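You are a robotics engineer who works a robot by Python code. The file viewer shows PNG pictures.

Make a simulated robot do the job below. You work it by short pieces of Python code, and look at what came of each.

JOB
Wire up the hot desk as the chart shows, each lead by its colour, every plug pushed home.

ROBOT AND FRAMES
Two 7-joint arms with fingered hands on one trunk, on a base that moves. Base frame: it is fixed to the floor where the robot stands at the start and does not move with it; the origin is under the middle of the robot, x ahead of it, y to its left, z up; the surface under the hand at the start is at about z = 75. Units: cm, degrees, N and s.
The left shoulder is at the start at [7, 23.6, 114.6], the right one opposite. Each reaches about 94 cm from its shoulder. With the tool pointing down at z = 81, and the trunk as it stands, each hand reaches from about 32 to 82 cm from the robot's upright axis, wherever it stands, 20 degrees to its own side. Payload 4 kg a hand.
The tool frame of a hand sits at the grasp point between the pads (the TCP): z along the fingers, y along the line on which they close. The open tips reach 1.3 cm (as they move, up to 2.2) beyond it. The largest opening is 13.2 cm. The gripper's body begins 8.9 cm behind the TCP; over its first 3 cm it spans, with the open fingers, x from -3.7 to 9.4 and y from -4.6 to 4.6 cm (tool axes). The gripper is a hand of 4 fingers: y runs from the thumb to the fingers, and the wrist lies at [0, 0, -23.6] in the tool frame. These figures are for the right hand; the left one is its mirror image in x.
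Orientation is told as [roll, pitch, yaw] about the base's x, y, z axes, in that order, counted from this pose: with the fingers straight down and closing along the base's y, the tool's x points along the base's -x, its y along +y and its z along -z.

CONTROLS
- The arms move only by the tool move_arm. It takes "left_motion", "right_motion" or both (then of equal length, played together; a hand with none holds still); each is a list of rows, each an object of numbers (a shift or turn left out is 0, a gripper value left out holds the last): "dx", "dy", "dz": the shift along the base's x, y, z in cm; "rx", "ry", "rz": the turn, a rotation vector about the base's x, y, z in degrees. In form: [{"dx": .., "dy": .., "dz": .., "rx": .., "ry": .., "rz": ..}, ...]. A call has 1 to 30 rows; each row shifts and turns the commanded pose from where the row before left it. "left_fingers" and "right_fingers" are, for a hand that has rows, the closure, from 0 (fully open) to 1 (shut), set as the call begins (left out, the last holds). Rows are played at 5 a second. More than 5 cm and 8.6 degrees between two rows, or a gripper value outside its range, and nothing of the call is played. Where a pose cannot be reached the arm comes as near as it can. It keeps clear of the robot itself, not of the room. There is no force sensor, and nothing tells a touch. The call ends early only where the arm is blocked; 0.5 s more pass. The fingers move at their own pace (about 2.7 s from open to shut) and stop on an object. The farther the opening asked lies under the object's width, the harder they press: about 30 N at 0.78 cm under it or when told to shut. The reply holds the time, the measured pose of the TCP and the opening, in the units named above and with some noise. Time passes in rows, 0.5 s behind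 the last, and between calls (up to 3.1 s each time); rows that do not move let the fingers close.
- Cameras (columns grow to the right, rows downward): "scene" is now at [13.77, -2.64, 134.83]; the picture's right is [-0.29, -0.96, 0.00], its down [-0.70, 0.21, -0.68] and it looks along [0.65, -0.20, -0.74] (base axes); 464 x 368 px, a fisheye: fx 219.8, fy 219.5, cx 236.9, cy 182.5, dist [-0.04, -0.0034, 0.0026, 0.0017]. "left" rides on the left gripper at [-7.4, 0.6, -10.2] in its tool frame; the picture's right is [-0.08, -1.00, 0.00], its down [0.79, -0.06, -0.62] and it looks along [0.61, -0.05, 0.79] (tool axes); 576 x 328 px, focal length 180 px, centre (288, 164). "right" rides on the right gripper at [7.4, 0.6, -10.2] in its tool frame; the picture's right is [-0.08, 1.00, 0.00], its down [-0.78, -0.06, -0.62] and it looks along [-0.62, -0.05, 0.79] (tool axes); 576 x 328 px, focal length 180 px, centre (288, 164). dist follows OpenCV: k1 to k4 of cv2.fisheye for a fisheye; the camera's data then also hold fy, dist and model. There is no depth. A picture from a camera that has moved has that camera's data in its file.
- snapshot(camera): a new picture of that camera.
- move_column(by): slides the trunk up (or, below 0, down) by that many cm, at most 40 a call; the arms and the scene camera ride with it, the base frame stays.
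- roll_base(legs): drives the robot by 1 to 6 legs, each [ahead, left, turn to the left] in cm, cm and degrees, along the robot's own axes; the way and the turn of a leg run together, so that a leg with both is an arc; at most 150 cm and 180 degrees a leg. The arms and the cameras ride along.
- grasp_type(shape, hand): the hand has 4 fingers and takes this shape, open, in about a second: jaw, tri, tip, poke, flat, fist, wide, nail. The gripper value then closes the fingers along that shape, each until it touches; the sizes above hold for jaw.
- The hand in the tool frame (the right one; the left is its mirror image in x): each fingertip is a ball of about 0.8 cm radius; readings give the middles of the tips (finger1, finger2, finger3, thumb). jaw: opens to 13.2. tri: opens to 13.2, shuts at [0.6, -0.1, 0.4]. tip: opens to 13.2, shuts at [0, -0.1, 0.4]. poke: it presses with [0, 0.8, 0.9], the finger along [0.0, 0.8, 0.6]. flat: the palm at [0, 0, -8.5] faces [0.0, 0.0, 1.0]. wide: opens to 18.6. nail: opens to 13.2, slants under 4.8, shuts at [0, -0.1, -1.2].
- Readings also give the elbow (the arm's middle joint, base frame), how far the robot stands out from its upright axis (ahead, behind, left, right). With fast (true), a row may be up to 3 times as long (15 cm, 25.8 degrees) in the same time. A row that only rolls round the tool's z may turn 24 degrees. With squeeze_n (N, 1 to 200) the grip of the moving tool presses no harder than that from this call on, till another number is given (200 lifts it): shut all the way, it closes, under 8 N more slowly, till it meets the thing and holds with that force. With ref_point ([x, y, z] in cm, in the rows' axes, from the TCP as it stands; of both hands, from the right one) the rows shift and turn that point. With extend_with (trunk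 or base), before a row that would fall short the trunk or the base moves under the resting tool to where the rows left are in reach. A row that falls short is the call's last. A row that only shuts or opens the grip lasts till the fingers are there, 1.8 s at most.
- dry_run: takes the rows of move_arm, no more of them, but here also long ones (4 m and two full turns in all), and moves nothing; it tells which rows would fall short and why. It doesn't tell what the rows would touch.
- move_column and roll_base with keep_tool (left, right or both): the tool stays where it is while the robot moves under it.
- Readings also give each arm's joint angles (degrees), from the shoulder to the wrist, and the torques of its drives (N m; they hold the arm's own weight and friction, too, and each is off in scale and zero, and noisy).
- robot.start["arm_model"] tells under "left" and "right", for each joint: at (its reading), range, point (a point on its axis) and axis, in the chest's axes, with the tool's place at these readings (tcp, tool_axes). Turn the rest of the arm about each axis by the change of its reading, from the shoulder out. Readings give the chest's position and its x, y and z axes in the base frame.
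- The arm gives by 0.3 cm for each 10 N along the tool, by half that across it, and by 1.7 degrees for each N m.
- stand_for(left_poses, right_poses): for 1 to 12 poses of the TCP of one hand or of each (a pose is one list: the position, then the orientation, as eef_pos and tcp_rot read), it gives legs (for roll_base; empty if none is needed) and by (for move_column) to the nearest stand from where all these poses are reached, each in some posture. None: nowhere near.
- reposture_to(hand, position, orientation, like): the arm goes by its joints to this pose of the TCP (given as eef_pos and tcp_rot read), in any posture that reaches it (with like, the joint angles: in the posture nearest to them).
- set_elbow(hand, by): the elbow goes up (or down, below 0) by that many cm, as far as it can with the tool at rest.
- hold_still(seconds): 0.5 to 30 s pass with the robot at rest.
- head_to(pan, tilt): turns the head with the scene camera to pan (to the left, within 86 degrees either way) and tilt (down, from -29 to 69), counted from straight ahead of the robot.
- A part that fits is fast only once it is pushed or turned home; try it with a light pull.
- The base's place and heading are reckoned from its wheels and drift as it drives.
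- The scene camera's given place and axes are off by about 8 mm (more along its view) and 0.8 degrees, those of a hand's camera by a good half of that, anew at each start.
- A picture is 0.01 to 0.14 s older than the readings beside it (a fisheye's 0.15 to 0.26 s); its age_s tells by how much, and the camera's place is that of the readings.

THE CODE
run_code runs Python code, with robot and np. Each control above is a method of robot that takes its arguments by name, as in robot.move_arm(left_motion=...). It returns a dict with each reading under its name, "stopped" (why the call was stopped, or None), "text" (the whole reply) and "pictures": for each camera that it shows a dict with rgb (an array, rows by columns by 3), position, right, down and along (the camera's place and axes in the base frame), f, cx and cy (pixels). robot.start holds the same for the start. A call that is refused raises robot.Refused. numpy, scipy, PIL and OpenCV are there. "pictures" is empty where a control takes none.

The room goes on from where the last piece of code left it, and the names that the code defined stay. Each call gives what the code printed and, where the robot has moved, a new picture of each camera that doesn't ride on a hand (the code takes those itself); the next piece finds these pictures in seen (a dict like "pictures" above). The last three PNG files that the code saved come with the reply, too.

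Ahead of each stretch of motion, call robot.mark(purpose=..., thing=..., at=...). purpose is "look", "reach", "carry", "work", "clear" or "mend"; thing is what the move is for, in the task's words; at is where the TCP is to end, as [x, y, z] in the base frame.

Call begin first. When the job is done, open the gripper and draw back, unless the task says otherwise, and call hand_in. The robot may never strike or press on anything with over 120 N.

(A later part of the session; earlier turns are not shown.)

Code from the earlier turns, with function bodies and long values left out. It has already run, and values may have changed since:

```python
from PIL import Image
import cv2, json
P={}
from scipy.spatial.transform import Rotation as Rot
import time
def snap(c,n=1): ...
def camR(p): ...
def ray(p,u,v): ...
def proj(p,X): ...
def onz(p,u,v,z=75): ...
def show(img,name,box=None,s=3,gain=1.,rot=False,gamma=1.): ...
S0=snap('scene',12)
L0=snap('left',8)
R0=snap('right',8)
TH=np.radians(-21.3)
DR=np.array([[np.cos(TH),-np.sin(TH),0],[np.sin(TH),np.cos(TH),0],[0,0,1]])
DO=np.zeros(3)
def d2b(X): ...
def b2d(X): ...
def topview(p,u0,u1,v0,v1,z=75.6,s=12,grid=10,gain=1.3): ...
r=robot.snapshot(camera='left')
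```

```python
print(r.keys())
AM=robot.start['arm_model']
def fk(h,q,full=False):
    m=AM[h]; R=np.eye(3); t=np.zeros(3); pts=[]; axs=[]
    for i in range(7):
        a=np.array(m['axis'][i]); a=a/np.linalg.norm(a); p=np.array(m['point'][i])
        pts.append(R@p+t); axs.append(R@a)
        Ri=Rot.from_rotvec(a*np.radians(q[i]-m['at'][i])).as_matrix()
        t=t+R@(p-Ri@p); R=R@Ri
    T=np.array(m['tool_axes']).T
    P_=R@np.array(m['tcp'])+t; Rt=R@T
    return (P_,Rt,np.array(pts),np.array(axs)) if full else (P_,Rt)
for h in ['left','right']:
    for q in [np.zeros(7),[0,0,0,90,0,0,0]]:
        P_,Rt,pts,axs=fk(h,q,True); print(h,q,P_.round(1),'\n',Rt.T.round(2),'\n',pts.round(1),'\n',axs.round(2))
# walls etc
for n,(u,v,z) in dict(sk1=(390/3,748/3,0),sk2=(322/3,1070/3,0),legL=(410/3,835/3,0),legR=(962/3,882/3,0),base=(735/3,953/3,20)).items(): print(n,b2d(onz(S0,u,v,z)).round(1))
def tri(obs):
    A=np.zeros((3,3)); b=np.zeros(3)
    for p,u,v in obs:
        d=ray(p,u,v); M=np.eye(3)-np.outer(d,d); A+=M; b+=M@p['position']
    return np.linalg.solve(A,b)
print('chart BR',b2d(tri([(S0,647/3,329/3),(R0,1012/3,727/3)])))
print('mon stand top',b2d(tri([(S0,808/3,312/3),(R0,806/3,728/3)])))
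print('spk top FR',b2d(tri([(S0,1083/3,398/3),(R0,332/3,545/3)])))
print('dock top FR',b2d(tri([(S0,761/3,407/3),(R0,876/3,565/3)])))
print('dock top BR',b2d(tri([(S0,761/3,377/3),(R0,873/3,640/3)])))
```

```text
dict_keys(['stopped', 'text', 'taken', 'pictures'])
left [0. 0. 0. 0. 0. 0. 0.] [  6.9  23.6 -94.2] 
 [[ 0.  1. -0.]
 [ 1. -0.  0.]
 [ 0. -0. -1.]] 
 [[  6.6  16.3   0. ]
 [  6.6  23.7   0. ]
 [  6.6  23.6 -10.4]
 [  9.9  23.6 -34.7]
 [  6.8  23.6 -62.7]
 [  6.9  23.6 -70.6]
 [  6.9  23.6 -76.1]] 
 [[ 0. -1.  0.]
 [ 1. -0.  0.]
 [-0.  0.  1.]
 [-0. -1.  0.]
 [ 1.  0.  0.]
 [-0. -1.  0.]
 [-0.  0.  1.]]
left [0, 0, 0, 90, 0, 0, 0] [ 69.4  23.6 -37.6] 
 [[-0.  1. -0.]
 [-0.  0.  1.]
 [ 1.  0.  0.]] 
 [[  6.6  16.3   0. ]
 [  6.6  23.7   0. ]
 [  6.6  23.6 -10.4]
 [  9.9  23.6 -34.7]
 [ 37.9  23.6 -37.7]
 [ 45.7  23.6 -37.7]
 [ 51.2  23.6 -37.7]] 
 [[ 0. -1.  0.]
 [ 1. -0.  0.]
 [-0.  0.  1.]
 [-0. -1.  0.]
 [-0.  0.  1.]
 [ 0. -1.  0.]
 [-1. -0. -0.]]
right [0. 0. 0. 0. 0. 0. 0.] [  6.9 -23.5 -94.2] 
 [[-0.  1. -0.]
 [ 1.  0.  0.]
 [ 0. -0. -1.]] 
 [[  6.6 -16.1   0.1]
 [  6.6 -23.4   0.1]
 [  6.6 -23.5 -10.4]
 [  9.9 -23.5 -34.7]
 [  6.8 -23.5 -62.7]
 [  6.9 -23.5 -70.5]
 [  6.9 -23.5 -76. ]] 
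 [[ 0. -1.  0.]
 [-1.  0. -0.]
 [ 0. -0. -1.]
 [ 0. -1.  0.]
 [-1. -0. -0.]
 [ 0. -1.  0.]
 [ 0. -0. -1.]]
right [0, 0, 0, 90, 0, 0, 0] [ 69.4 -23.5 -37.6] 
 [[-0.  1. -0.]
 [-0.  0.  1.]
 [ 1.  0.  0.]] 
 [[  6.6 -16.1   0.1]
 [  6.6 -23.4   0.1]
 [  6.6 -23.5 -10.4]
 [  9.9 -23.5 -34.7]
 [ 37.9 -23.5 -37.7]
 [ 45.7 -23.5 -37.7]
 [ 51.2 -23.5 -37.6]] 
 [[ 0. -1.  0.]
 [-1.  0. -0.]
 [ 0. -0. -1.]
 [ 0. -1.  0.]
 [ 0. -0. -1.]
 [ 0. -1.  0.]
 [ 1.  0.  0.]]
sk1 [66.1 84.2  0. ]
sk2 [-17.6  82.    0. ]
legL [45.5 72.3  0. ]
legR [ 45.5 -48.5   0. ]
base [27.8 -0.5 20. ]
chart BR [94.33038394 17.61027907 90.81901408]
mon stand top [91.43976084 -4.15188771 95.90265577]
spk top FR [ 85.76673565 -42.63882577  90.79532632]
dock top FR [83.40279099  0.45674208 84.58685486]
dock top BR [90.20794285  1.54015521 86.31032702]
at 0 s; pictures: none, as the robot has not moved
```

```python
from scipy.optimize import least_squares
def toolR(h,psi,tilt,lean=0):
    ps=np.radians(psi); a=np.radians(tilt)
    f=np.array([np.cos(ps),np.sin(ps),0]); l=np.array([-np.sin(ps),np.cos(ps),0]); up=np.array([0,0,1.])
    z=np.sin(a)*f-np.cos(a)*up; x=-np.cos(a)*f-np.sin(a)*up; y=l
    if h=='left': x=-x; y=-y
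    R=np.array([x,y,z]).T
    return Rot.from_rotvec(f*np.radians(lean)).as_matrix()@R
_AX={h:np.array([np.array(a)/np.linalg.norm(a) for a in AM[h]['axis']]) for h in AM}
_PT={h:np.array(AM[h]['point']) for h in AM}
def rodr(a,t):
    K=np.array([[0,-a[2],a[1]],[a[2],0,-a[0]],[-a[1],a[0],0]]); return np.eye(3)+np.sin(t)*K+(1-np.cos(t))*K@K
def fk(h,q,full=False):
    m=AM[h]; R=np.eye(3); t=np.zeros(3); pts=[]; axs=[]
    for i in range(7):
        a=_AX[h][i]; p=_PT[h][i]
        pts.append(R@p+t); axs.append(R@a)
        Ri=rodr(a,np.radians(q[i]-m['at'][i])); t=t+R@(p-Ri@p); R=R@Ri
    P_=R@np.array(m['tcp'])+t; Rt=R@np.array(m['tool_axes']).T
    return (P_,Rt,np.array(pts),np.array(axs)) if full else (P_,Rt)
def ik(h,P,R,q0,it=60):
    rg=np.array(AM[h]['range']); q=np.array(q0,float); mid=rg.mean(1); half=(rg[:,1]-rg[:,0])/2
    for k in range(it):
        p,Rt,pts,axs=fk(h,q,True)
        e=np.r_[P-p,20*cv2.Rodrigues(R@Rt.T)[0].ravel()]
        J=np.r_[np.cross(axs,p-pts).T,20*axs.T]
        Jp=J.T@np.linalg.inv(J@J.T+1.0*np.eye(6))
        s=(q-mid)/half
        g=-(s**5)*0.3*(k<it-8)
        dq=Jp@e+(np.eye(7)-Jp@J)@g
        dq*=min(1,0.35/max(1e-9,np.abs(dq).max()))
        q=np.clip(q+np.degrees(dq),rg[:,0],rg[:,1])
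    p,Rt=fk(h,q); err=np.linalg.norm(P-p)+20*np.linalg.norm(cv2.Rodrigues(R@Rt.T)[0])
    return q,err,np.min(np.minimum(q-rg[:,0],rg[:,1]-q))
PL=dict(purpleL=(80.5,28),purpleR=(80.5,-46),orangeL=(77,11),orangeR=(75.5,-43.5),greenL=(74,70),greenR=(72.5,-11.5),blackL=(68,32),blackR=(68,-33),yellowL=(63,43),yellowR=(63,-24.5),blueL=(58.7,33),blueR=(57,-27),pinkL=(53,67),pinkR=(52,-9),whiteL=(47,27),whiteR=(48.5,-43),redL=(43.3,49),redR=(43.7,-6))
SK=dict(purpleL=34,purpleR=-4,orangeL=38.5,orangeR=22.5,greenL=4.2,greenR=-39.5,blackL=17.7,blackR=-9.5,yellowL=60.5,yellowR=27,blueL=65.5,blueR=48,pinkL=8.7,pinkR=-28.5,whiteL=13.2,whiteR=-18.5,redL=55.5,redR=43)
def evalstand(ub,vb,zc,tilt=25):
    out={}
    for n,(u,v) in PL.items():
        row=[]
        for h in ['left','right']:
            q,e,m=ik(h,np.array([83.5-ub,SK[n]-vb,79-zc]),toolR(h,0,tilt),[30,30,0,70,0,-60,-90 if h=='left' else 90])
            q2,e2,m2=ik(h,np.array([u-ub,v-vb,76-zc]),toolR(h,90 if n[-1]=='L' else -90,tilt),q)
            row.append(f"{h[0]}: pick {'%3.0f'%m2 if e2<.3 else 'X%2.0f'%e2} ins {'%3.0f'%m if e<.3 else 'X%2.0f'%e}")
        out[n]=' '.join(row)
    return out
res=[evalstand(*s) for s in [(15,12,114.5),(20,12,114.5),(20,12,124.5)]]
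for n in PL: print(f'{n:8s}',' | '.join(x[n] for x in res))
for h in ['left','right']:
  for psi in [0,90,-90]:
    print(h,psi,ik(h,np.array([60,15 if h=='left' else -15,-36]),toolR(h,psi,25),[30,30,0,70,0,-60,-90 if h=='left' else 90]))
```

```text
purpleL  l: pick   2 ins  20 r: pick   3 ins X13 | l: pick X 4 ins  16 r: pick  17 ins X 5 | l: pick   9 ins  26 r: pick   7 ins X 8
purpleR  l: pick X62 ins   2 r: pick  18 ins  19 | l: pick X62 ins   4 r: pick   6 ins  18 | l: pick X57 ins   6 r: pick  18 ins  20
orangeL  l: pick   3 ins  20 r: pick  24 ins X30 | l: pick X 4 ins  16 r: pick X 9 ins X17 | l: pick   8 ins  25 r: pick  26 ins X21
orangeR  l: pick X59 ins  21 r: pick  13 ins  10 | l: pick X63 ins  17 r: pick   9 ins   9 | l: pick X58 ins  26 r: pick  24 ins  15
greenL   l: pick  14 ins  10 r: pick X58 ins  17 | l: pick  10 ins  13 r: pick X51 ins  17 | l: pick  24 ins  15 r: pick X61 ins  15
greenR   l: pick X66 ins X71 r: pick   2 ins  21 | l: pick X21 ins X57 r: pick   3 ins  22 | l: pick X144 ins X66 r: pick   3 ins  30
blackL   l: pick X10 ins  19 r: pick  20 ins  13 | l: pick X13 ins  17 r: pick X14 ins  13 | l: pick X 1 ins  24 r: pick  21 ins  21
blackR   l: pick X43 ins X12 r: pick   3 ins  19 | l: pick X39 ins X 4 r: pick   2 ins  19 | l: pick X43 ins X 7 r: pick   6 ins  22
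yellowL  l: pick X 9 ins  24 r: pick   0 ins X53 | l: pick X11 ins  17 r: pick X53 ins X67 | l: pick   2 ins  33 r: pick   3 ins X54
yellowR  l: pick X19 ins  21 r: pick X 6 ins   4 | l: pick X22 ins  16 r: pick X 8 ins   5 | l: pick X15 ins  26 r: pick   6 ins   9
blueL    l: pick X15 ins  28 r: pick X10 ins X59 | l: pick X18 ins  19 r: pick X97 ins X76 | l: pick X 4 ins  32 r: pick   0 ins X61
blueR    l: pick X20 ins  21 r: pick X 6 ins X40 | l: pick X26 ins  16 r: pick X 7 ins X40 | l: pick X16 ins  27 r: pick X14 ins X46
pinkL    l: pick   3 ins  14 r: pick X41 ins  16 | l: pick   4 ins  17 r: pick X48 ins  16 | l: pick  19 ins  19 r: pick X44 ins  21
pinkR    l: pick X128 ins X56 r: pick X 8 ins  21 | l: pick X57 ins X118 r: pick X11 ins  21 | l: pick X84 ins X55 r: pick X10 ins  28
whiteL   l: pick X25 ins  17 r: pick  25 ins   9 | l: pick X28 ins  17 r: pick  10 ins  16 | l: pick X 8 ins  22 r: pick  24 ins  25
whiteR   l: pick X96 ins X42 r: pick X 5 ins  21 | l: pick X50 ins X29 r: pick X 1 ins  20 | l: pick X100 ins X42 r: pick  14 ins  25
redL     l: pick X 6 ins  22 r: pick X15 ins X48 | l: pick X 5 ins  16 r: pick X80 ins X59 | l: pick   8 ins  31 r: pick X 3 ins X47
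redR     l: pick   8 ins  20 r: pick X147 ins X39 | l: pick  12 ins  16 r: pick X24 ins X30 | l: pick  13 ins  26 r: pick  10 ins X39
left 0 (array([  17.98156165,    4.00570021,  -17.93742154,  107.81639685,
          9.26303212, -100.25144393,  -80.85592379]), np.float64(3.5704330589399866e-14), np.float64(14.748556068109096))
left 90 (array([  41.07782038,    4.19538325,  -37.10657503,   79.20012003,
          6.4966162 , -115.        ,   19.16885124]), np.float64(6.876916286521136), np.float64(0.0))
left -90 (array([  41.05597698,  -23.        ,   42.17212794,   85.06021912,
        -38.18866388, -115.        , -164.97771718]), np.float64(7.240350091199533), np.float64(0.0))
right 0 (array([  90.49567444,   34.50270507, -103.82593583,  102.9232928 ,
        -66.65791889,  -25.44608427,   65.59538443]), np.float64(0.0), np.float64(17.342081113349124))
right 90 (array([  33.04110795,   -5.00577121,    0.31888134,   84.68163114,
         39.75298095, -115.        ,  147.8730646 ]), np.float64(6.421104666016347), np.float64(0.0))
right -90 (array([  40.245676  ,    3.4547641 ,  -34.67221951,   79.48580153,
          2.33207443, -115.        ,   21.70163004]), np.float64(6.793535212521771), np.float64(0.0))
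at 0 s; pictures: none, as the robot has not moved
```

```python
def ikm(h,P,R,seeds=None):
    sg=-1 if h=='left' else 1
    best=None
    for q0 in seeds or [[30,30,0,70,0,-60,90*sg],[30,50,-40,70,0,-60,0],[50,50,-50,70,-40,-50,140*sg],[30,30,0,70,0,-60,-30*sg]]:
        q,e,m=ik(h,P,R,q0,40)
        sc=m if e<.2 else -e
        if best is None or sc>best[3]: best=(q,e,m,sc)
    return best
def evalstand(ub,vb,zc,tilt=25):
    out={}
    for n,(u,v) in PL.items():
        row=[]
        for h in ['left','right']:
            a=ikm(h,np.array([83.5-ub,SK[n]-vb,79-zc]),toolR(h,0,tilt))
            b=ikm(h,np.array([u-ub,v-vb,76-zc]),toolR(h,90 if n[-1]=='L' else -90,tilt))
            row.append(f"{h[0]}:{b[3]:4.0f}/{a[3]:4.0f}")
        out[n]=' '.join(row)
    return out
t=time.time()
res=[evalstand(*s) for s in [(15,12,130),(22,12,130),(22,12,137),(27,12,137)]]
for n in PL: print(f'{n:8s}',' | '.join(x[n] for x in res))
print(time.time()-t)
```

```text
purpleL  l:  18/  36 r:  -4/ -11 | l:  15/  38 r:   7/ -10 | l:  23/  47 r:  -4/ -14 | l:  23/  47 r:   9/ -11
purpleR  l: -56/ -12 r:  -1/  38 | l: -58/   8 r:  40/  35 | l: -58/  -0 r:  28/  47 | l: -57/   9 r:  46/  49
orangeL  l:  -3/  38 r:  25/ -20 | l:   8/  38 r:  26/ -26 | l:  -2/  45 r:  31/ -19 | l:   8/  45 r:  31/ -28
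orangeR  l: -55/  36 r:  38/   8 | l: -53/  38 r:  34/  17 | l: -54/  41 r:  44/  14 | l: -53/  45 r:  40/  19
greenL   l:  40/  13 r: -58/  34 | l:  35/  20 r: -59/  36 | l:  44/  18 r: -57/  41 | l:  42/  23 r: -57/  45
greenR   l: -11/ -62 r:  15/  41 | l:   7/ -57 r:  10/  43 | l:  -4/ -62 r:  21/  51 | l:   8/ -58 r:  18/  54
blackL   l:  10/  31 r:  11/  17 | l:   6/  35 r:  20/  25 | l:  17/  36 r:  15/  22 | l:  14/  40 r:  20/  27
blackR   l: -44/ -11 r:  22/  37 | l: -43/  -9 r:  20/  37 | l: -40/ -16 r:  33/  46 | l: -39/  -9 r:  31/  46
yellowL  l:  12/  43 r: -11/ -57 | l:  10/  37 r:   2/ -53 | l:  20/  43 r:  -6/ -57 | l:  20/  43 r:   2/ -52
yellowR  l: -26/  39 r:  15/  -8 | l: -16/  36 r:  14/  10 | l: -33/  46 r:  24/   4 | l: -17/  49 r:  24/  11
blueL    l:   5/  40 r:  20/ -65 | l:   3/  37 r:  23/ -60 | l:  14/  46 r:  21/ -64 | l:  13/  43 r:  24/ -62
blueR    l: -22/  40 r:  15/ -37 | l: -16/  31 r:  16/ -34 | l: -15/  45 r:  26/ -36 | l: -18/  43 r:  28/ -34
pinkL    l:  26/  21 r: -63/  32 | l:  29/  26 r: -41/  32 | l:  40/  25 r: -65/  36 | l:  34/  29 r: -50/  40
pinkR    l:  23/ -45 r:   4/  40 | l:  24/ -42 r:   3/  41 | l:  24/ -44 r:  13/  50 | l:  26/ -38 r:  13/  53
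whiteL   l:  11/  26 r:  26/  25 | l:   9/  31 r:  25/  30 | l:   9/  31 r:  35/  29 | l:   9/  35 r:  37/  33
whiteR   l: -54/ -25 r:  28/  41 | l: -39/ -36 r:  32/  37 | l: -65/ -21 r:  37/  48 | l: -46/ -38 r:  40/  49
redL     l:  17/  40 r:  -4/ -42 | l:  16/  34 r:   0/ -46 | l:  29/  42 r:  -2/ -48 | l:  26/  43 r:   0/ -44
redR     l:  25/  40 r:   1/ -25 | l:  27/  34 r:   1/ -41 | l:  31/  44 r:  11/ -26 | l:  33/  46 r:  12/ -41
10.166085243225098
at 0 s; pictures: none, as the robot has not moved
```

```python
LOG=[]
def brief(r,hs=('left','right')):
    LOG.append(r)
    print('t',r['clock'],'stopped',r['stopped'],'base',r['robot x, y, heading'],'chest',r['chest position'])
    for h in hs:
        print(' ',h,'pos(desk)',b2d(r[h+'_eef_pos']).round(2),'rot',r[h+'_tcp_rot'],'w',r[h+'_grip_width'],'q',r[h+'_joint angles'])
robot.mark(purpose='reach',thing='purple lead',at=list(d2b([80.5,28,76])))
r=robot.grasp_type(shape='tip',hand='left')
r=robot.grasp_type(shape='tip',hand='right')
brief(r); print(r['text'])
S1=snap('scene',4); R1=snap('right',2)
show(S1,'a.png',(70,0,380,160),5,1.4)
show(R1,'b.png',None,2,1.4,rot=True)
```

```text
t 1.8 stopped None base [-0.29, 0.33, -0.0] chest [0.41, -0.11, 114.47]
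  left pos(desk) [ 53.73  33.64 111.33] rot [0.1, 0.1, 0.0] w 13.18 q [135.0, -0.8, -138.8, 56.2, -83.3, 62.4, -140.3]
  right pos(desk) [ 55.   -10.16 108.85] rot [0.1, 0.1, 0.0] w 13.21 q [-19.1, 146.4, 32.9, 107.6, -69.5, 48.8, 53.6]
clock: 1.8
left_eef_pos: [62.28, 11.82, 111.33]
left_tcp_rot: [0.1, 0.1, 0.0]
left_grip_width: 13.18
left_shape: tip
left_fingertips: [[-2.31, 10.22, -1.03], [-0.03, 7.35, 0.49], [2.3, 10.21, -1.07], [0.04, -7.64, 0.36]]
left_joint angles: [135.0, -0.8, -138.8, 56.2, -83.3, 62.4, -140.3]
left_joint torques: [22.07, 2.0, 4.35, -4.9, 0.29, -0.06, 0.15]
left_elbow: [33.02, 21.14, 137.35]
right_eef_pos: [47.55, -29.44, 108.85]
right_tcp_rot: [0.1, 0.1, 0.0]
right_grip_width: 13.21
right_shape: tip
right_fingertips: [[2.29, 10.03, -0.94], [0.02, 7.4, 0.55], [-2.29, 10.06, -0.94], [0.02, -7.58, 0.41]]
right_joint angles: [-19.1, 146.4, 32.9, 107.6, -69.5, 48.8, 53.6]
right_joint torques: [12.78, 7.42, 6.11, -6.88, 0.07, -0.11, -0.09]
right_elbow: [19.18, -41.41, 141.96]
trunk travel left (down, up): [-62.5, 31.5]
robot x, y, heading: [-0.29, 0.33, -0.0]
stands out: [72.3, 28.8, 30.4, 49.8]
chest position: [0.41, -0.11, 114.47]
chest axes: [[1.0, 0.0, -0.0035], [0.0, 1.0, 0.0009], [0.0035, -0.0009, 1.0]]
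head pan, tilt: [-16.9, 47.1]
at 2 s; pictures: scene, a.png, b.png
```

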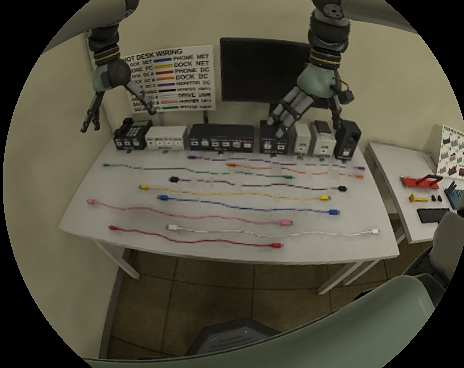

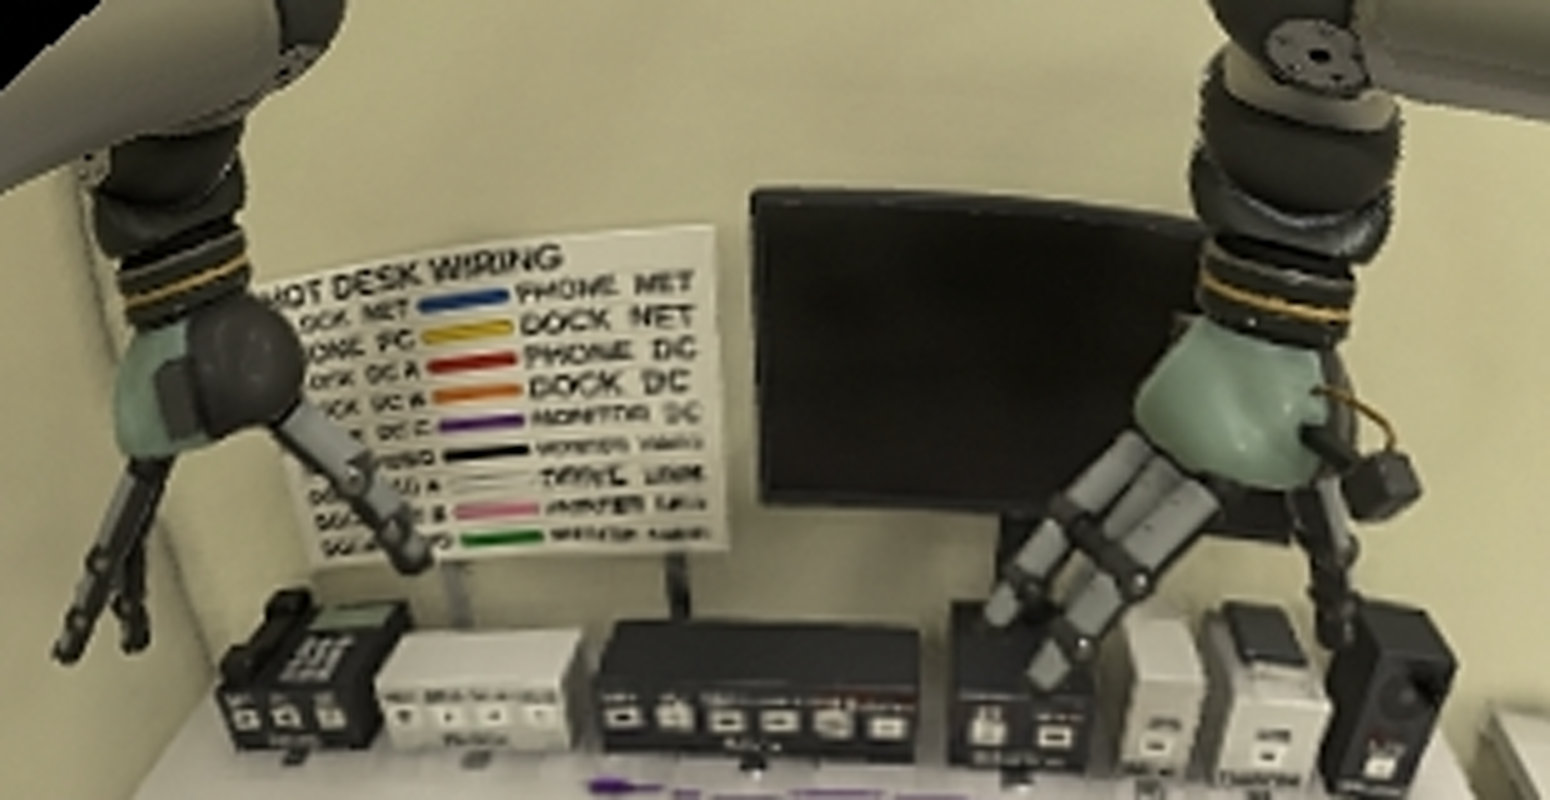

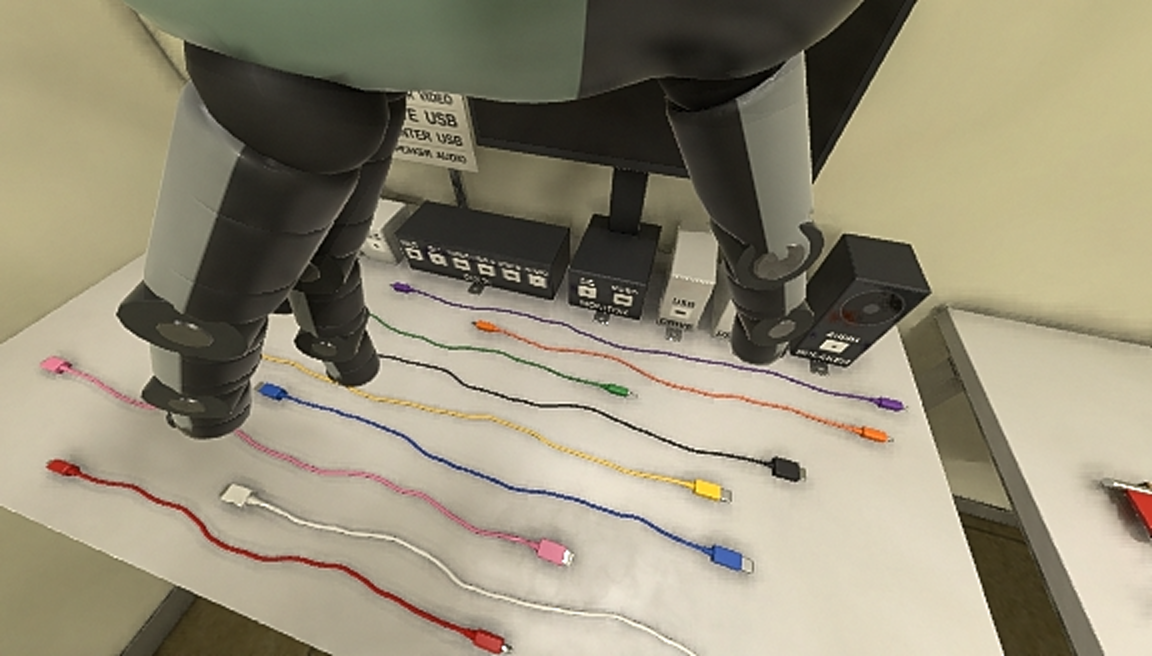

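```python
for z in (10,20,30):
    print(z,[onz(L0,u/3,v/3,z)[:2].round(0).tolist() for u,v in [(777,405),(780,480),(830,535),(1005,465),(985,515)]], onz(S0,735/3,953/3,z).round(0), onz(S0,620/3,985/3,z).round(0))
print('column front foot',[onz(L0,890/3,500/3,z).round(0) for z in (20,30)])
def margin(h,st,P,psi,tilt=25):
    ub,vb,hd,zc=st
    Rb=Rot.from_euler('z',hd,degrees=True).as_matrix()
    return ikm(h,Rb.T@(np.array(P,float)-[ub,vb,zc]),toolR(h,psi-hd,tilt))
TA=[('left',[80.5,-45,76],-85),('left',[83,-4,79],0),('left',[75.5,-42.5,76],-90),('left',[83,22.5,79],0),('right',[72.5,-10.5,76],-90),('right',[83,-39.5,79],0)]
for st in [(22,-15,0,130),(25,-20,0,130),(25,-20,0,135),(22,-15,-15,130),(22,-15,-15,135),(25,-10,-20,132),(20,-10,-25,132),(25,-15,-10,133)]:
    print(st,[round(margin(h,st,P,psi)[3]) for h,P,psi in TA])
TB=[('right',[80.5,27,76],90),('right',[83,34,79],0),('right',[77,10,76],90),('right',[83,38.5,79],0),('left',[74,69,76],90),('left',[83,4.2,79],0),('right',[72.5,-10.5,76],-90),('right',[83,-39.5,79],0),('left',[43.3,48,76],90),('right',[48.5,-42,76],-90),('right',[83,-28.5,79],0),('right',[47,26,76],90)]
for st in [(25,30,0,132),(28,25,0,132),(28,22,0,130),(25,25,10,132),(28,20,10,132),(30,22,0,135)]:
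    print(st,[round(margin(h,st,P,psi)[3]) for h,P,psi in TB])
```

```text
10 [[7.0, 28.0], [-15.0, 28.0], [-34.0, 14.0], [-6.0, -29.0], [-23.0, -28.0]] [ 27. -11.  10.] [26. 11. 10.]
20 [[12.0, 27.0], [-8.0, 26.0], [-24.0, 14.0], [1.0, -25.0], [-15.0, -24.0]] [ 26. -11.  20.] [25. 10. 20.]
30 [[18.0, 25.0], [-0.0, 25.0], [-15.0, 14.0], [7.0, -22.0], [-6.0, -20.0]] [ 25. -10.  30.] [24.  9. 30.]
column front foot [array([-12.,  -0.,  20.]), array([-4.,  1., 30.])]
(22, -15, 0, 130) [-24, 38, -13, 31, 7, 37]
(25, -20, 0, 130) [-7, 38, 10, 32, 1, 36]
(25, -20, 0, 135) [-18, 45, 3, 39, -7, 42]
(22, -15, -15, 130) [6, 38, 21, 39, -18, 34]
(22, -15, -15, 135) [-1, 44, 14, 45, -26, 41]
(25, -10, -20, 132) [6, 40, 19, 40, -9, 37]
(20, -10, -25, 132) [6, 39, 23, 47, -31, 29]
(25, -15, -10, 133) [-5, 42, 13, 41, -6, 38]
(25, 30, 0, 132) [27, 29, 28, 23, 19, -14, 20, 20, 6, 52, 48, 23]
(28, 25, 0, 132) [28, 23, 28, 17, 22, 4, 16, 49, 9, 45, 50, 24]
(28, 22, 0, 130) [27, 19, 27, 12, 21, 10, 12, 47, 10, 38, 47, 23]
(25, 25, 10, 132) [29, 32, 30, 26, 25, -13, 17, 52, 7, 46, 57, 22]
(28, 20, 10, 132) [29, 26, 31, 20, 27, 1, 14, 61, 13, 37, 54, 24]
(30, 22, 0, 135) [30, 20, 30, 13, 29, 10, 18, 54, 17, 44, 55, 29]
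at 2 s; pictures: none, as the robot has not moved
```

```python
RREF=np.diag([-1.,1,-1])
def rpy2R(e): return Rot.from_euler('xyz',e,degrees=True).as_matrix()@RREF
def R2rpy(R): return Rot.from_matrix(R@RREF.T).as_euler('xyz',degrees=True)
stA=(24,-14,-18,128.5)
print([round(margin(h,stA,P,psi)[3]) for h,P,psi in TA])
ready={'left':(np.array([38,13,97.]),toolR('left',-5,28)),'right':(np.array([30,-34,100.]),toolR('right',25,25))}
QL={}
for h,(P_,R_) in ready.items():
    q,e,m,sc=ikm(h,P_-[0,0,128.5],R_); QL[h]=q; print(h,q.round(0),e,m,fk(h,q,True)[2][3].round(0))
robot.mark(purpose='reach',thing='purple lead',at=list(d2b([80.5,-45,76])))
r=robot.move_column(by=14,keep_tool='both'); brief(r); print(r['text'][:200])
```

```text
[16, 34, 26, 41, -14, 31]
left [  -6.   16.  -28.  144.   -3. -111.  -60.] 5.223285517693722 0.0 [  6.  32. -34.]
right [-55.  61.  68. 144. -84.  -5.  14.] 10.759688347549128 0.0 [ -4. -55.  -9.]
t 4.3 stopped None base [-0.29, 0.33, -0.0] chest [0.42, -0.05, 128.21]
  left pos(desk) [ 53.67  33.57 111.18] rot [0.1, 0.1, 0.0] w 13.18 q [123.2, 11.5, -125.5, 74.0, -72.5, 38.6, -121.8]
  right pos(desk) [ 54.96 -10.09 108.75] rot [0.1, 0.1, 0.0] w 13.2 q [-32.2, 140.1, 31.7, 117.1, -58.9, 30.0, 63.4]
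clock: 4.3
left_eef_pos: [62.2, 11.78, 111.18]
left_tcp_rot: [0.1, 0.1, 0.0]
left_grip_width: 13.18
left_shape: tip
left_fingertips: [[-2.31, 10.22, -1.03], [-0.03, 7.35, 0.49], [2.3, 10.21, -1.07], [
at 4 s; pictures: scene
```

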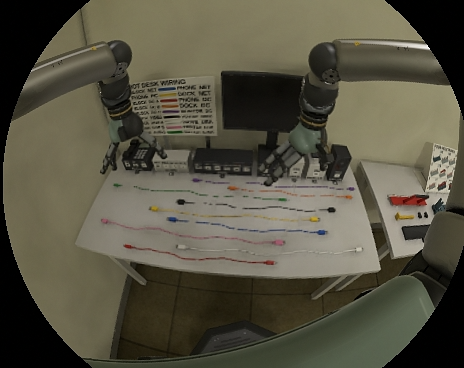

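```python
for h,P_,psi,t in [('left',[46,5,92],-5,28),('left',[48,3,93],-10,25),('left',[47,0,94],-15,20),('right',[42,-38,97],0,20),('right',[45,-38,97],0,20),('right',[42,-42,96],-10,15)]:
    q,e,m,sc=ikm(h,np.array(P_)-[0,0,128.2],toolR(h,psi,t)); print(h,P_,q.round(0),round(e,2),round(m),fk(h,q,True)[2][3].round(0))
```

```text
left [46, 5, 92] [  10.   14.  -42.  128.    1. -104.  -52.] 0.0 11 [ 15.  30. -33.]
left [48, 3, 93] [  10.    4.  -34.  123.   -5. -107.  -60.] 0.0 8 [ 15.  24. -34.]
left [47, 0, 94] [  14.    0.  -38.  120.    3. -113.  -69.] 0.0 2 [ 18.  22. -33.]
right [42, -38, 97] [ 59.  87. -62. 134. -75. -17.  44.] 0.0 9 [ 11. -58.  -1.]
right [45, -38, 97] [ 73.  83. -75. 129. -76. -17.  43.] 0.0 8 [ 14. -58.  -1.]
right [42, -42, 96] [-21. 113.   1. 129. -52.  -8.  54.] 0.0 15 [ 14. -55.  12.]
at 4 s; pictures: none, as the robot has not moved
```

```python
try:
    r=robot.reposture_to(hand='left',position=[47,5,92],orientation=list(R2rpy(toolR('left',-8,27))),like=[12,16,-42,126,0,-102,-52]); brief(r)
except robot.Refused as e: print('refused',e)
q,e,m=ik('right',np.array([44,-40,96-128.2]),toolR('right',0,20),[10,30,-20,125,0,-95,70]); print(q.round(),e,m,fk('right',q,True)[2][3].round(0))
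q,e,m=ik('right',np.array([44,-40,96-128.2]),toolR('right',0,20),r['right_joint angles']); print(q.round(),e,m,fk('right',q,True)[2][3].round(0))
L1=snap('left',8); show(L1,'a.png',None,3,1.2,rot=False)
```

```text
t 9.9 stopped None base [-0.29, 0.33, -0.0] chest [0.37, -0.12, 128.52]
  left pos(desk) [42.08 21.76 92.11] rot [-0.3, 26.9, 172.0] w 13.18 q [8.5, 11.6, -38.1, 127.1, 0.6, -103.5, -58.3]
  right pos(desk) [ 55.16 -10.1  108.95] rot [0.1, 0.1, 0.0] w 13.2 q [-32.7, 140.1, 31.7, 116.9, -58.8, 29.8, 63.3]
[   7.   -0.   28.  131.   11. -115. -127.] 4.07111245858467 0.0 [ 14. -25. -34.]
[-22. 111.   2. 130. -48. -11.  43.] 7.105427357601002e-15 14.398190668038666 [ 14. -56.  10.]
at 10 s; pictures: scene, a.png
```

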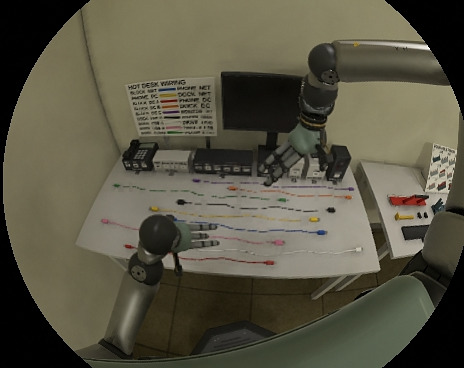

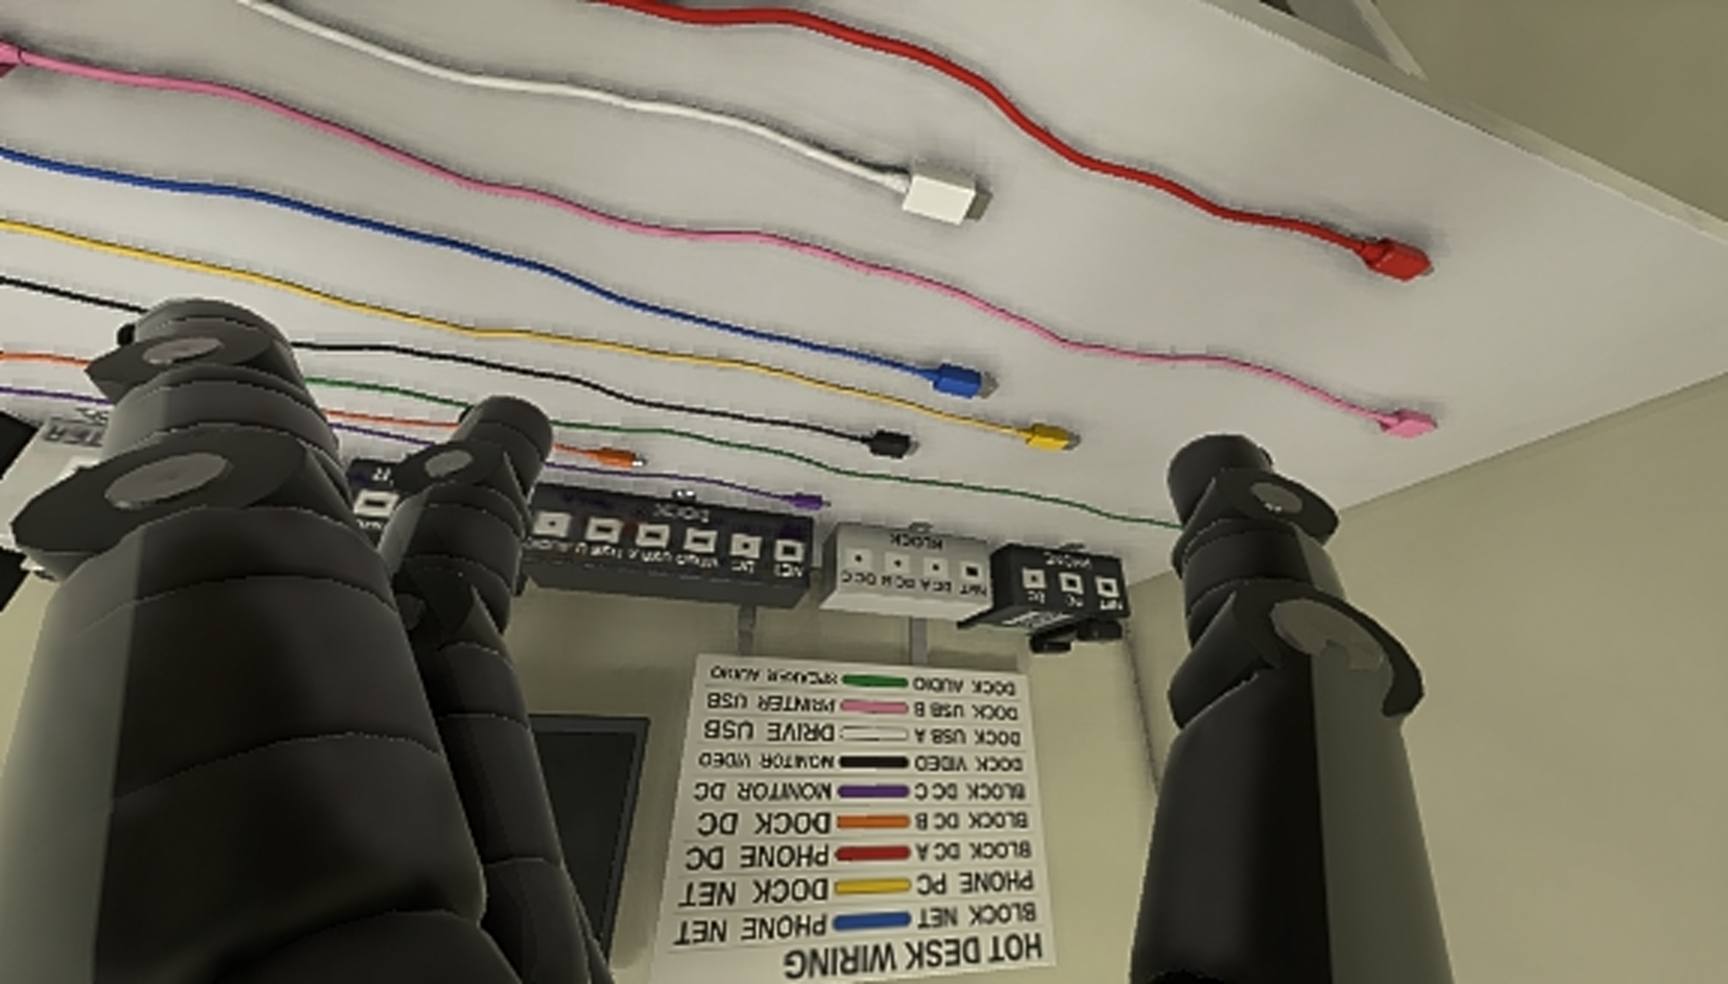

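```python
from scipy.interpolate import CubicSpline, PchipInterpolator
from scipy.spatial.transform import RotationSpline
CMD={}
def sync(r,hs=('left','right')):
    for h in hs: CMD[h]=(np.array(r[h+'_eef_pos'],float),rpy2R(r[h+'_tcp_rot']))
sync(r)
def plan(P0,R0,wps,v=4.0,w=7.0,n=None,ease=True):
    # wps: list of (P,R) in base frame -> list of poses
    Ps=[np.array(P0,float)]+[np.array(x[0],float) for x in wps]; Rs=[R0]+[x[1] for x in wps]
    seg=[max(np.linalg.norm(Ps[i+1]-Ps[i])/v,np.degrees(Rot.from_matrix(Rs[i+1]@Rs[i].T).magnitude())/w,1e-3) for i in range(len(wps))]
    T=np.r_[0,np.cumsum(seg)]
    fp=PchipInterpolator(T,np.array(Ps),axis=0)
    fr=RotationSpline(T,Rot.from_matrix(np.array(Rs))) if False else None
    def rot(t):
        i=min(np.searchsorted(T,t,side='right')-1,len(seg)-1); s=(t-T[i])/seg[i]
        return Rot.from_rotvec(Rot.from_matrix(Rs[i+1]@Rs[i].T).as_rotvec()*s).as_matrix()@Rs[i]
    N=n or max(1,int(np.ceil(T[-1]+(1.5 if ease and T[-1]>1 else 0))))
    while True:
        wt=np.ones(N)
        if ease and N>=3: wt[0]=wt[-1]=0.4
        if ease and N>=6: wt[1]=wt[-2]=0.8
        ts=np.cumsum(wt)/wt.sum()*T[-1]
        poses=[(fp(t),rot(t)) for t in ts]
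        rows=torows(P0,R0,poses)
        if all(np.linalg.norm([x['dx'],x['dy'],x['dz']])<4.95 and np.linalg.norm([x['rx'],x['ry'],x['rz']])<8.5 for x in rows): return poses
        N+=1
def torows(P0,R0,poses):
    rows=[]; p,R=P0,R0
    for q,Q in poses:
        d=q-p; rv=np.degrees(Rot.from_matrix(Q@R.T).as_rotvec())
        rows.append(dict(dx=float(d[0]),dy=float(d[1]),dz=float(d[2]),rx=float(rv[0]),ry=float(rv[1]),rz=float(rv[2]))); p,R=q,Q
    return rows
def go(h,wps,f=None,v=4.0,w=7.0,dry=False,hold=0,quiet=False,n=None,**kw):
    P0,R0=CMD[h]; poses=plan(P0,R0,wps,v,w,n); poses+= [poses[-1]]*hold
    rows=torows(P0,R0,poses)
    if dry:
        x=robot.dry_run(**{h+'_motion':rows[:30]}); print(len(rows),x['text']); return x
    for i in range(0,len(rows),30):
        a={h+'_motion':rows[i:i+30]}; a.update(kw)
        if f is not None: a[h+'_fingers']=float(f)
        r=robot.move_arm(**a)
        if r['stopped']: break
    CMD[h]=poses[-1]
    e=np.array(r[h+'_eef_pos'])-CMD[h][0]; ea=np.degrees(Rot.from_matrix(rpy2R(r[h+'_tcp_rot'])@CMD[h][1].T).magnitude())
    if not quiet: brief(r,(h,)); print('  rows',len(rows),'err(desk)',(e@DR).round(2),round(ea,2))
    else: LOG.append(r)
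    if r['stopped']: print(r['text'][:400]); sync(r,(h,))
    return r
wp=[(np.array([44,-40,97.]),toolR('right',0,20))]
go('right',wp,dry=True)
```

```text
6 every row is in reach
right fingertips at the last pose, as now bent (base frame): [[41.2, -29.6, 97.3], [44.0, -32.5, 96.5], [45.5, -29.6, 98.9], [43.9, -47.5, 96.6]]
at 10 s; pictures: scene
```

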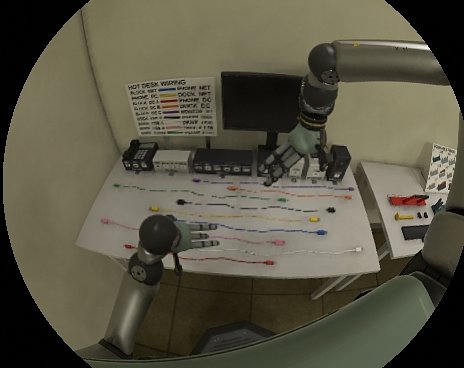

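```python
r=go('right',wp,f=0.68)
R2=snap('right',6); S2=snap('scene',4)
r=robot.roll_base(legs=[[24.5,-15.2,-39.3]]); brief(r); sync(r)
print(b2d([*r['robot x, y, heading'][:2],0]), r['right_fingertips'], r['stands out'])
L3=snap('left',8); R3=snap('right',6); S3=snap('scene',4)
show(L3,'a.png',None,3,1.2,rot=True); show(R3,'b.png',None,2,1.3,rot=True)
```

```text
t 11.7 stopped None base [-0.29, 0.33, -0.0] chest [0.39, -0.16, 128.4]
  right pos(desk) [ 55.37 -21.2   97.13] rot [0.0, -19.9, 0.2] w 5.2 q [-20.5, 100.4, 10.7, 131.1, -61.4, -13.0, 42.2]
  rows 6 err(desk) [-0.15  0.08  0.13] 0.22
t 14.7 stopped None base [19.04, -22.35, -37.9] chest [19.17, -22.88, 128.47]
  left pos(desk) [ 72.22 -22.81  92.12] rot [-0.1, 27.0, 134.0] w 13.18 q [8.3, 11.5, -37.7, 127.3, 0.7, -103.4, -58.6]
  right pos(desk) [ 56.28 -64.94  97.03] rot [0.1, -20.0, -37.7] w 4.2 q [-20.2, 100.2, 10.5, 131.2, -61.6, -13.1, 42.2]
[ 25.85806597 -13.90699551   0.        ] [[2.28, 10.1, -1.07], [-0.02, 2.91, 0.51], [-2.3, 10.12, -1.13], [0.0, -3.13, 0.38]] [49.5, 28.8, 36.2, 65.6]
at 15 s; pictures: scene, a.png, b.png
```

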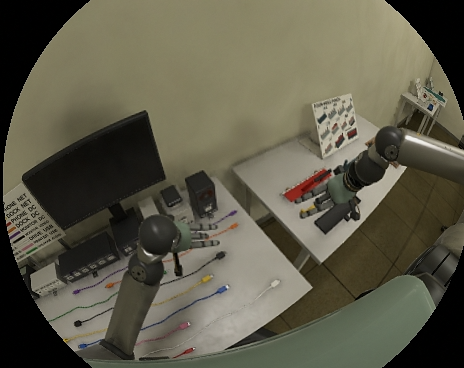

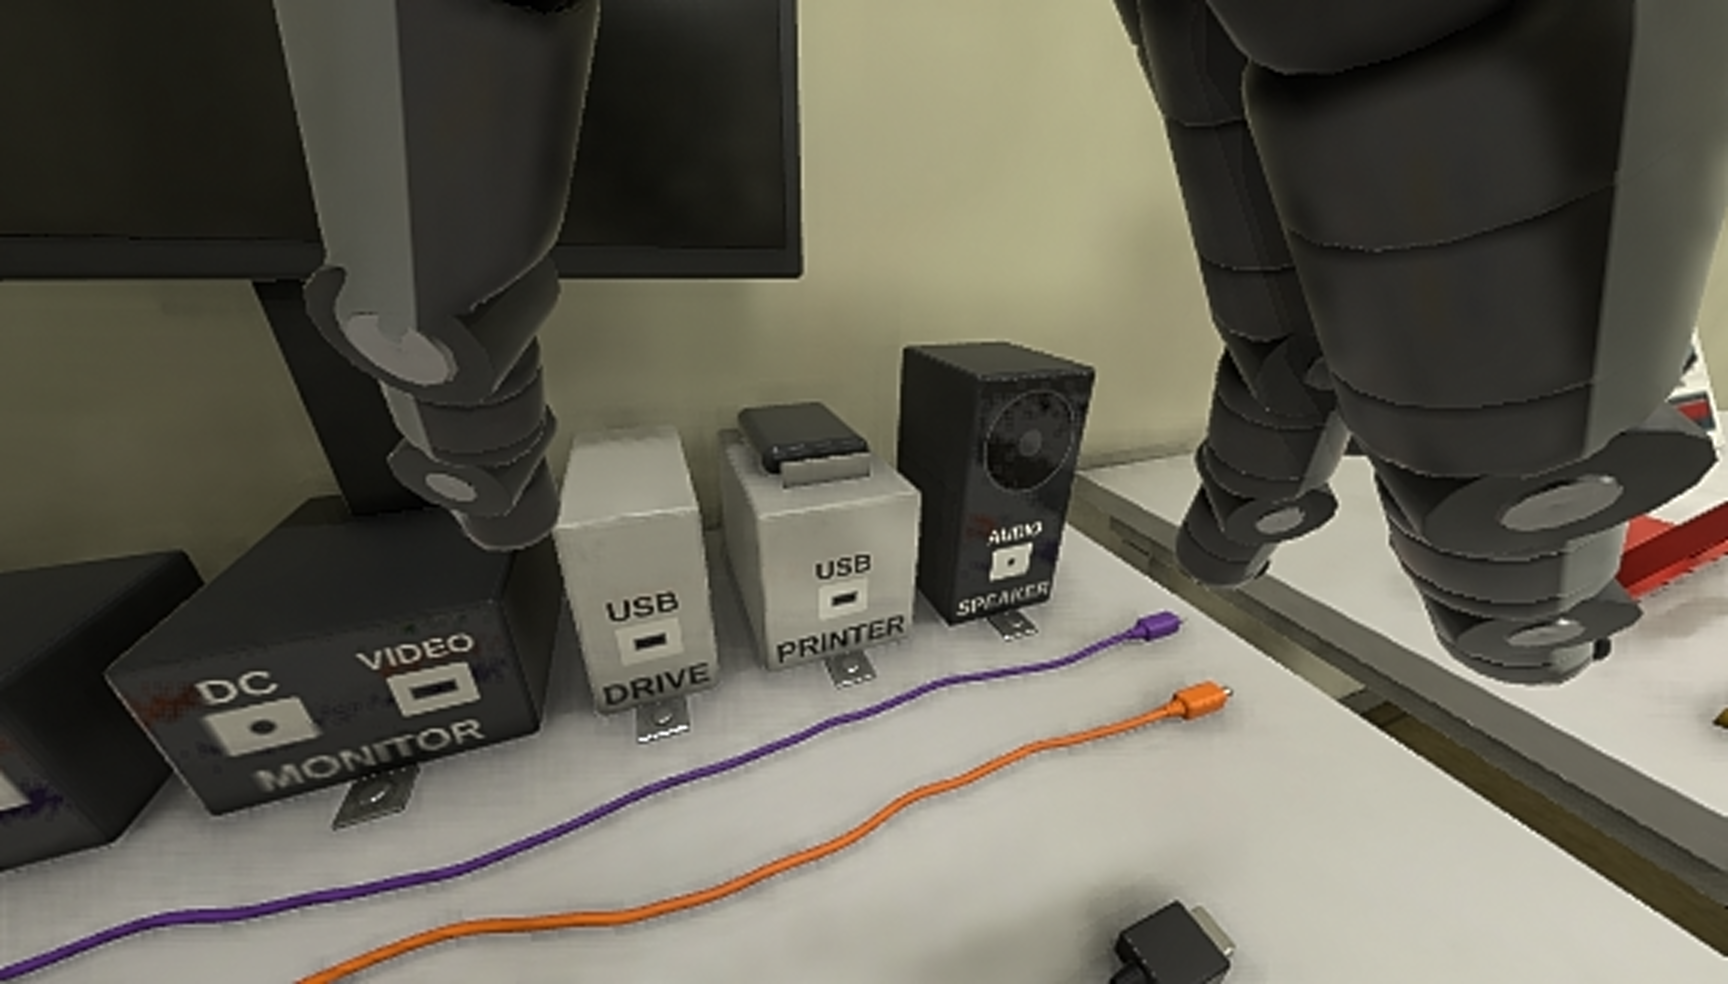

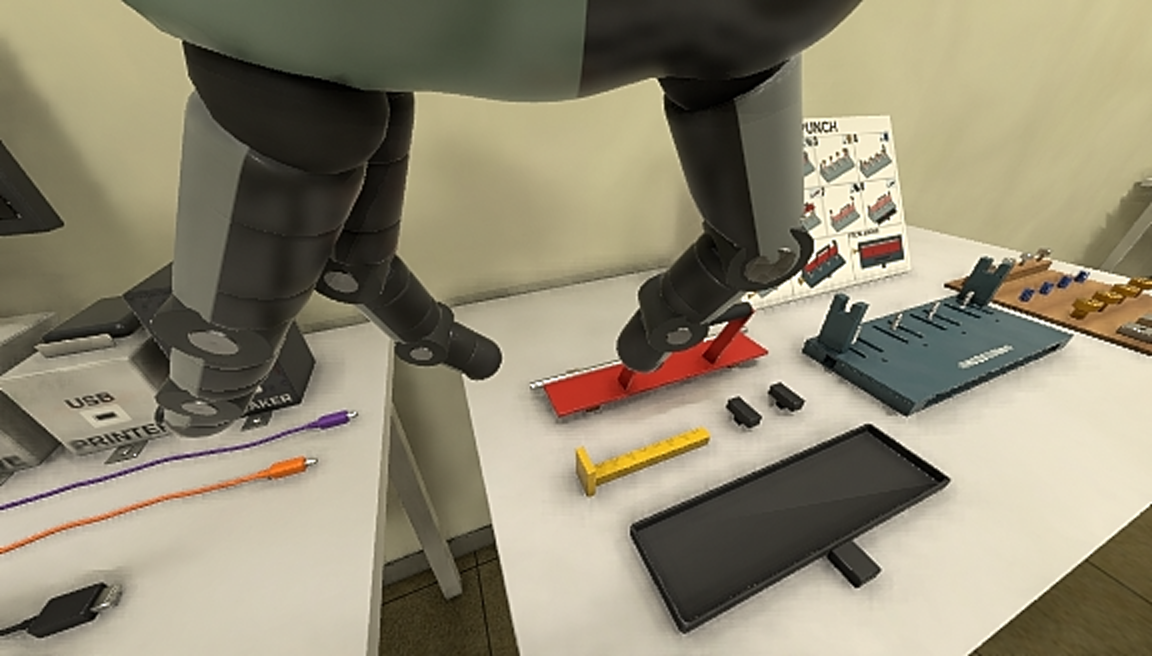

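```python
CAMT={}
for h,p,rr in [('right',R3,r),('left',L3,r)]:
    Rt=rpy2R(rr[h+'_tcp_rot']); CAMT[h]=(Rt.T@(p['position']-np.array(rr[h+'_eef_pos'])),Rt.T@camR(p)); print(h,CAMT[h][0].round(2),CAMT[h][1].T.round(3))
def toolcam(h,p): 
    q=dict(p); q['position']=CAMT[h][0]; q['right'],q['down'],q['along']=CAMT[h][1].T; return q
def planeview(p,O,A,B,ar,br,s=40,gain=1.5,grid=1):
    a=ar[0]+(np.arange(int((ar[1]-ar[0])*s)))/s; b=br[0]+(np.arange(int((br[1]-br[0])*s)))/s
    Aa,Bb=np.meshgrid(a,b)
    X=np.array(O)+Aa[...,None]*np.array(A)+Bb[...,None]*np.array(B); uv=proj(p,X).astype(np.float32)
    im=cv2.remap(p['rgb'].astype(np.float32),uv[...,0],uv[...,1],cv2.INTER_CUBIC)
    im=np.ascontiguousarray(np.clip(im*gain,0,255).astype(np.uint8))
    if grid:
        for t in np.arange(np.ceil(ar[0]/grid)*grid,ar[1],grid):
            x=min(int(round((t-ar[0])*s)),im.shape[1]-1); im[::5,x]=(0,255,255); cv2.putText(im,f'{t:g}',(x,12),0,0.45,(255,0,0),1)
        for t in np.arange(np.ceil(br[0]/grid)*grid,br[1],grid):
            y=min(int(round((t-br[0])*s)),im.shape[0]-1); im[y,::5]=(0,255,255); cv2.putText(im,f'{t:g}',(0,y),0,0.45,(255,0,0),1)
    return im
Image.fromarray(planeview(toolcam('right',R3),[0,0,0],[0,1,0],[0,0,1],(-12,14),(-11,3),s=50,gain=2)).save('a.png')
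print(r['right_fingertips'])
```

```text
right [  7.38   0.63 -10.24] [[-0.08   0.997  0.002]
 [-0.786 -0.062 -0.615]
 [-0.613 -0.051  0.788]]
left [ -7.48   0.53 -10.15] [[-0.077 -0.997  0.   ]
 [ 0.784 -0.061 -0.618]
 [ 0.616 -0.047  0.786]]
[[2.28, 10.1, -1.07], [-0.02, 2.91, 0.51], [-2.3, 10.12, -1.13], [0.0, -3.13, 0.38]]
at 15 s; pictures: a.png
```

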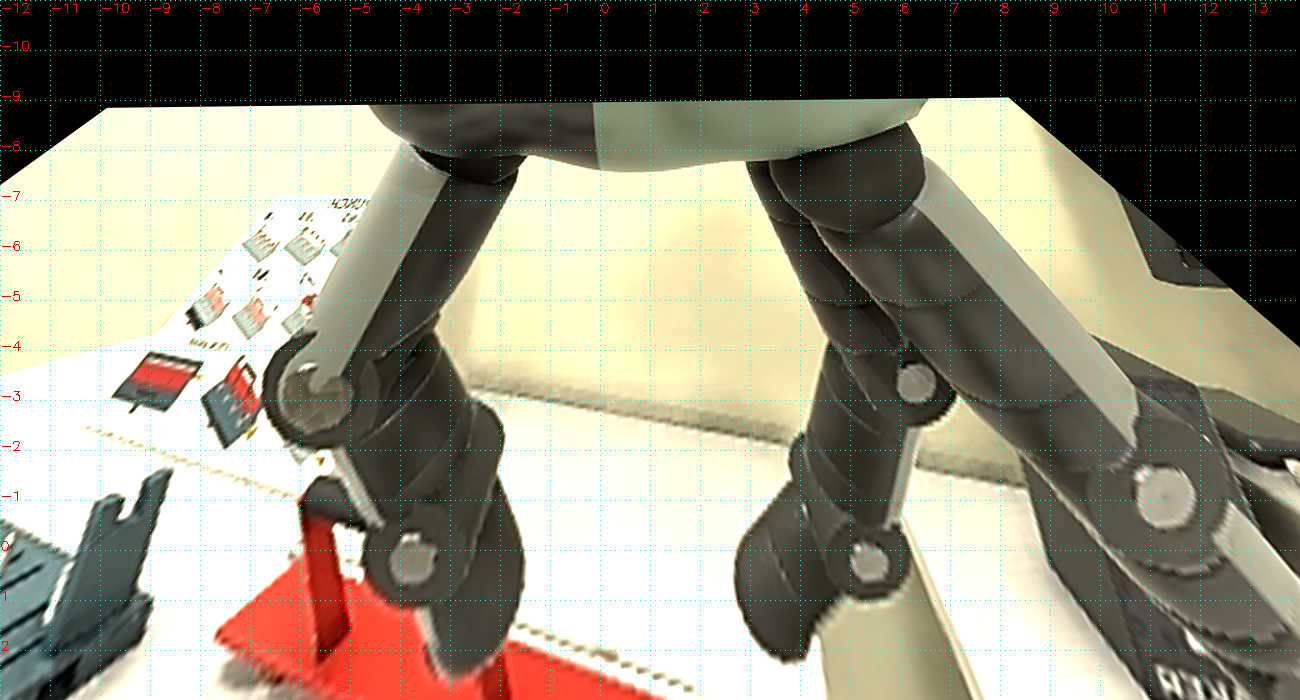

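```python
def faceview(p,u,v0,v1,z0=74,z1=84,s=40,gain=1.3,grid=1):
    # picture's right = -v ; rows = -z
    return planeview(p,d2b([u,0,0]),-DR[:,1],[0,0,-1],(-v1,-v0),(-z1,-z0),s,gain,grid)
a=faceview(L3,85.3,-45,3,s=35,grid=2)
b=topview(L3,62,90,-52,-4,z=75.6,s=35,grid=2)
Image.fromarray(np.vstack([a,b])).save('a.png')
Image.fromarray(topview(R3,62,90,-56,-26,z=75.6,s=30,grid=2)).save('b.png')
```

```text
Traceback (most recent call last):
  File "code15", line 6, in <module>
    b=topview(L3,62,90,-52,-4,z=75.6,s=35,grid=2)
  File "code3", line 16, in topview
    y=int(round((u1-u)*s)); a[y,::4]=(0,255,255); cv2.putText(a,f'{u:g}',(0,y),0,0.5,(255,0,0),1)
                            ~^^^^^^^
IndexError: index 980 is out of bounds for axis 0 with size 980
at 15 s; pictures: none, as the robot has not moved
```

```python
def topview(p,u0,u1,v0,v1,z=75.6,s=12,grid=10,gain=1.3):
    return planeview(p,d2b([0,0,z]),-DR[:,1],-DR[:,0],(-v1,-v0),(-u1,-u0),s,gain,grid)
def vst(*ims):
    W=max(i.shape[1] for i in ims); return np.vstack([np.pad(i,((0,4),(0,W-i.shape[1]),(0,0))) for i in ims])
def hst(*ims):
    H=max(i.shape[0] for i in ims); return np.hstack([np.pad(i,((0,H-i.shape[0]),(0,4),(0,0))) for i in ims])
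def save(a,n='a.png'): Image.fromarray(np.ascontiguousarray(a)).save(n)
a=faceview(L3,85.3,-45,3,s=33,grid=2)
b=topview(L3,72,90,-52,-4,z=75.6,s=33,grid=2)
save(vst(a,b))
save(topview(R3,62,90,-56,-26,z=75.6,s=25,grid=2),'b.png')
```

```text
at 15 s; pictures: a.png, b.png
```

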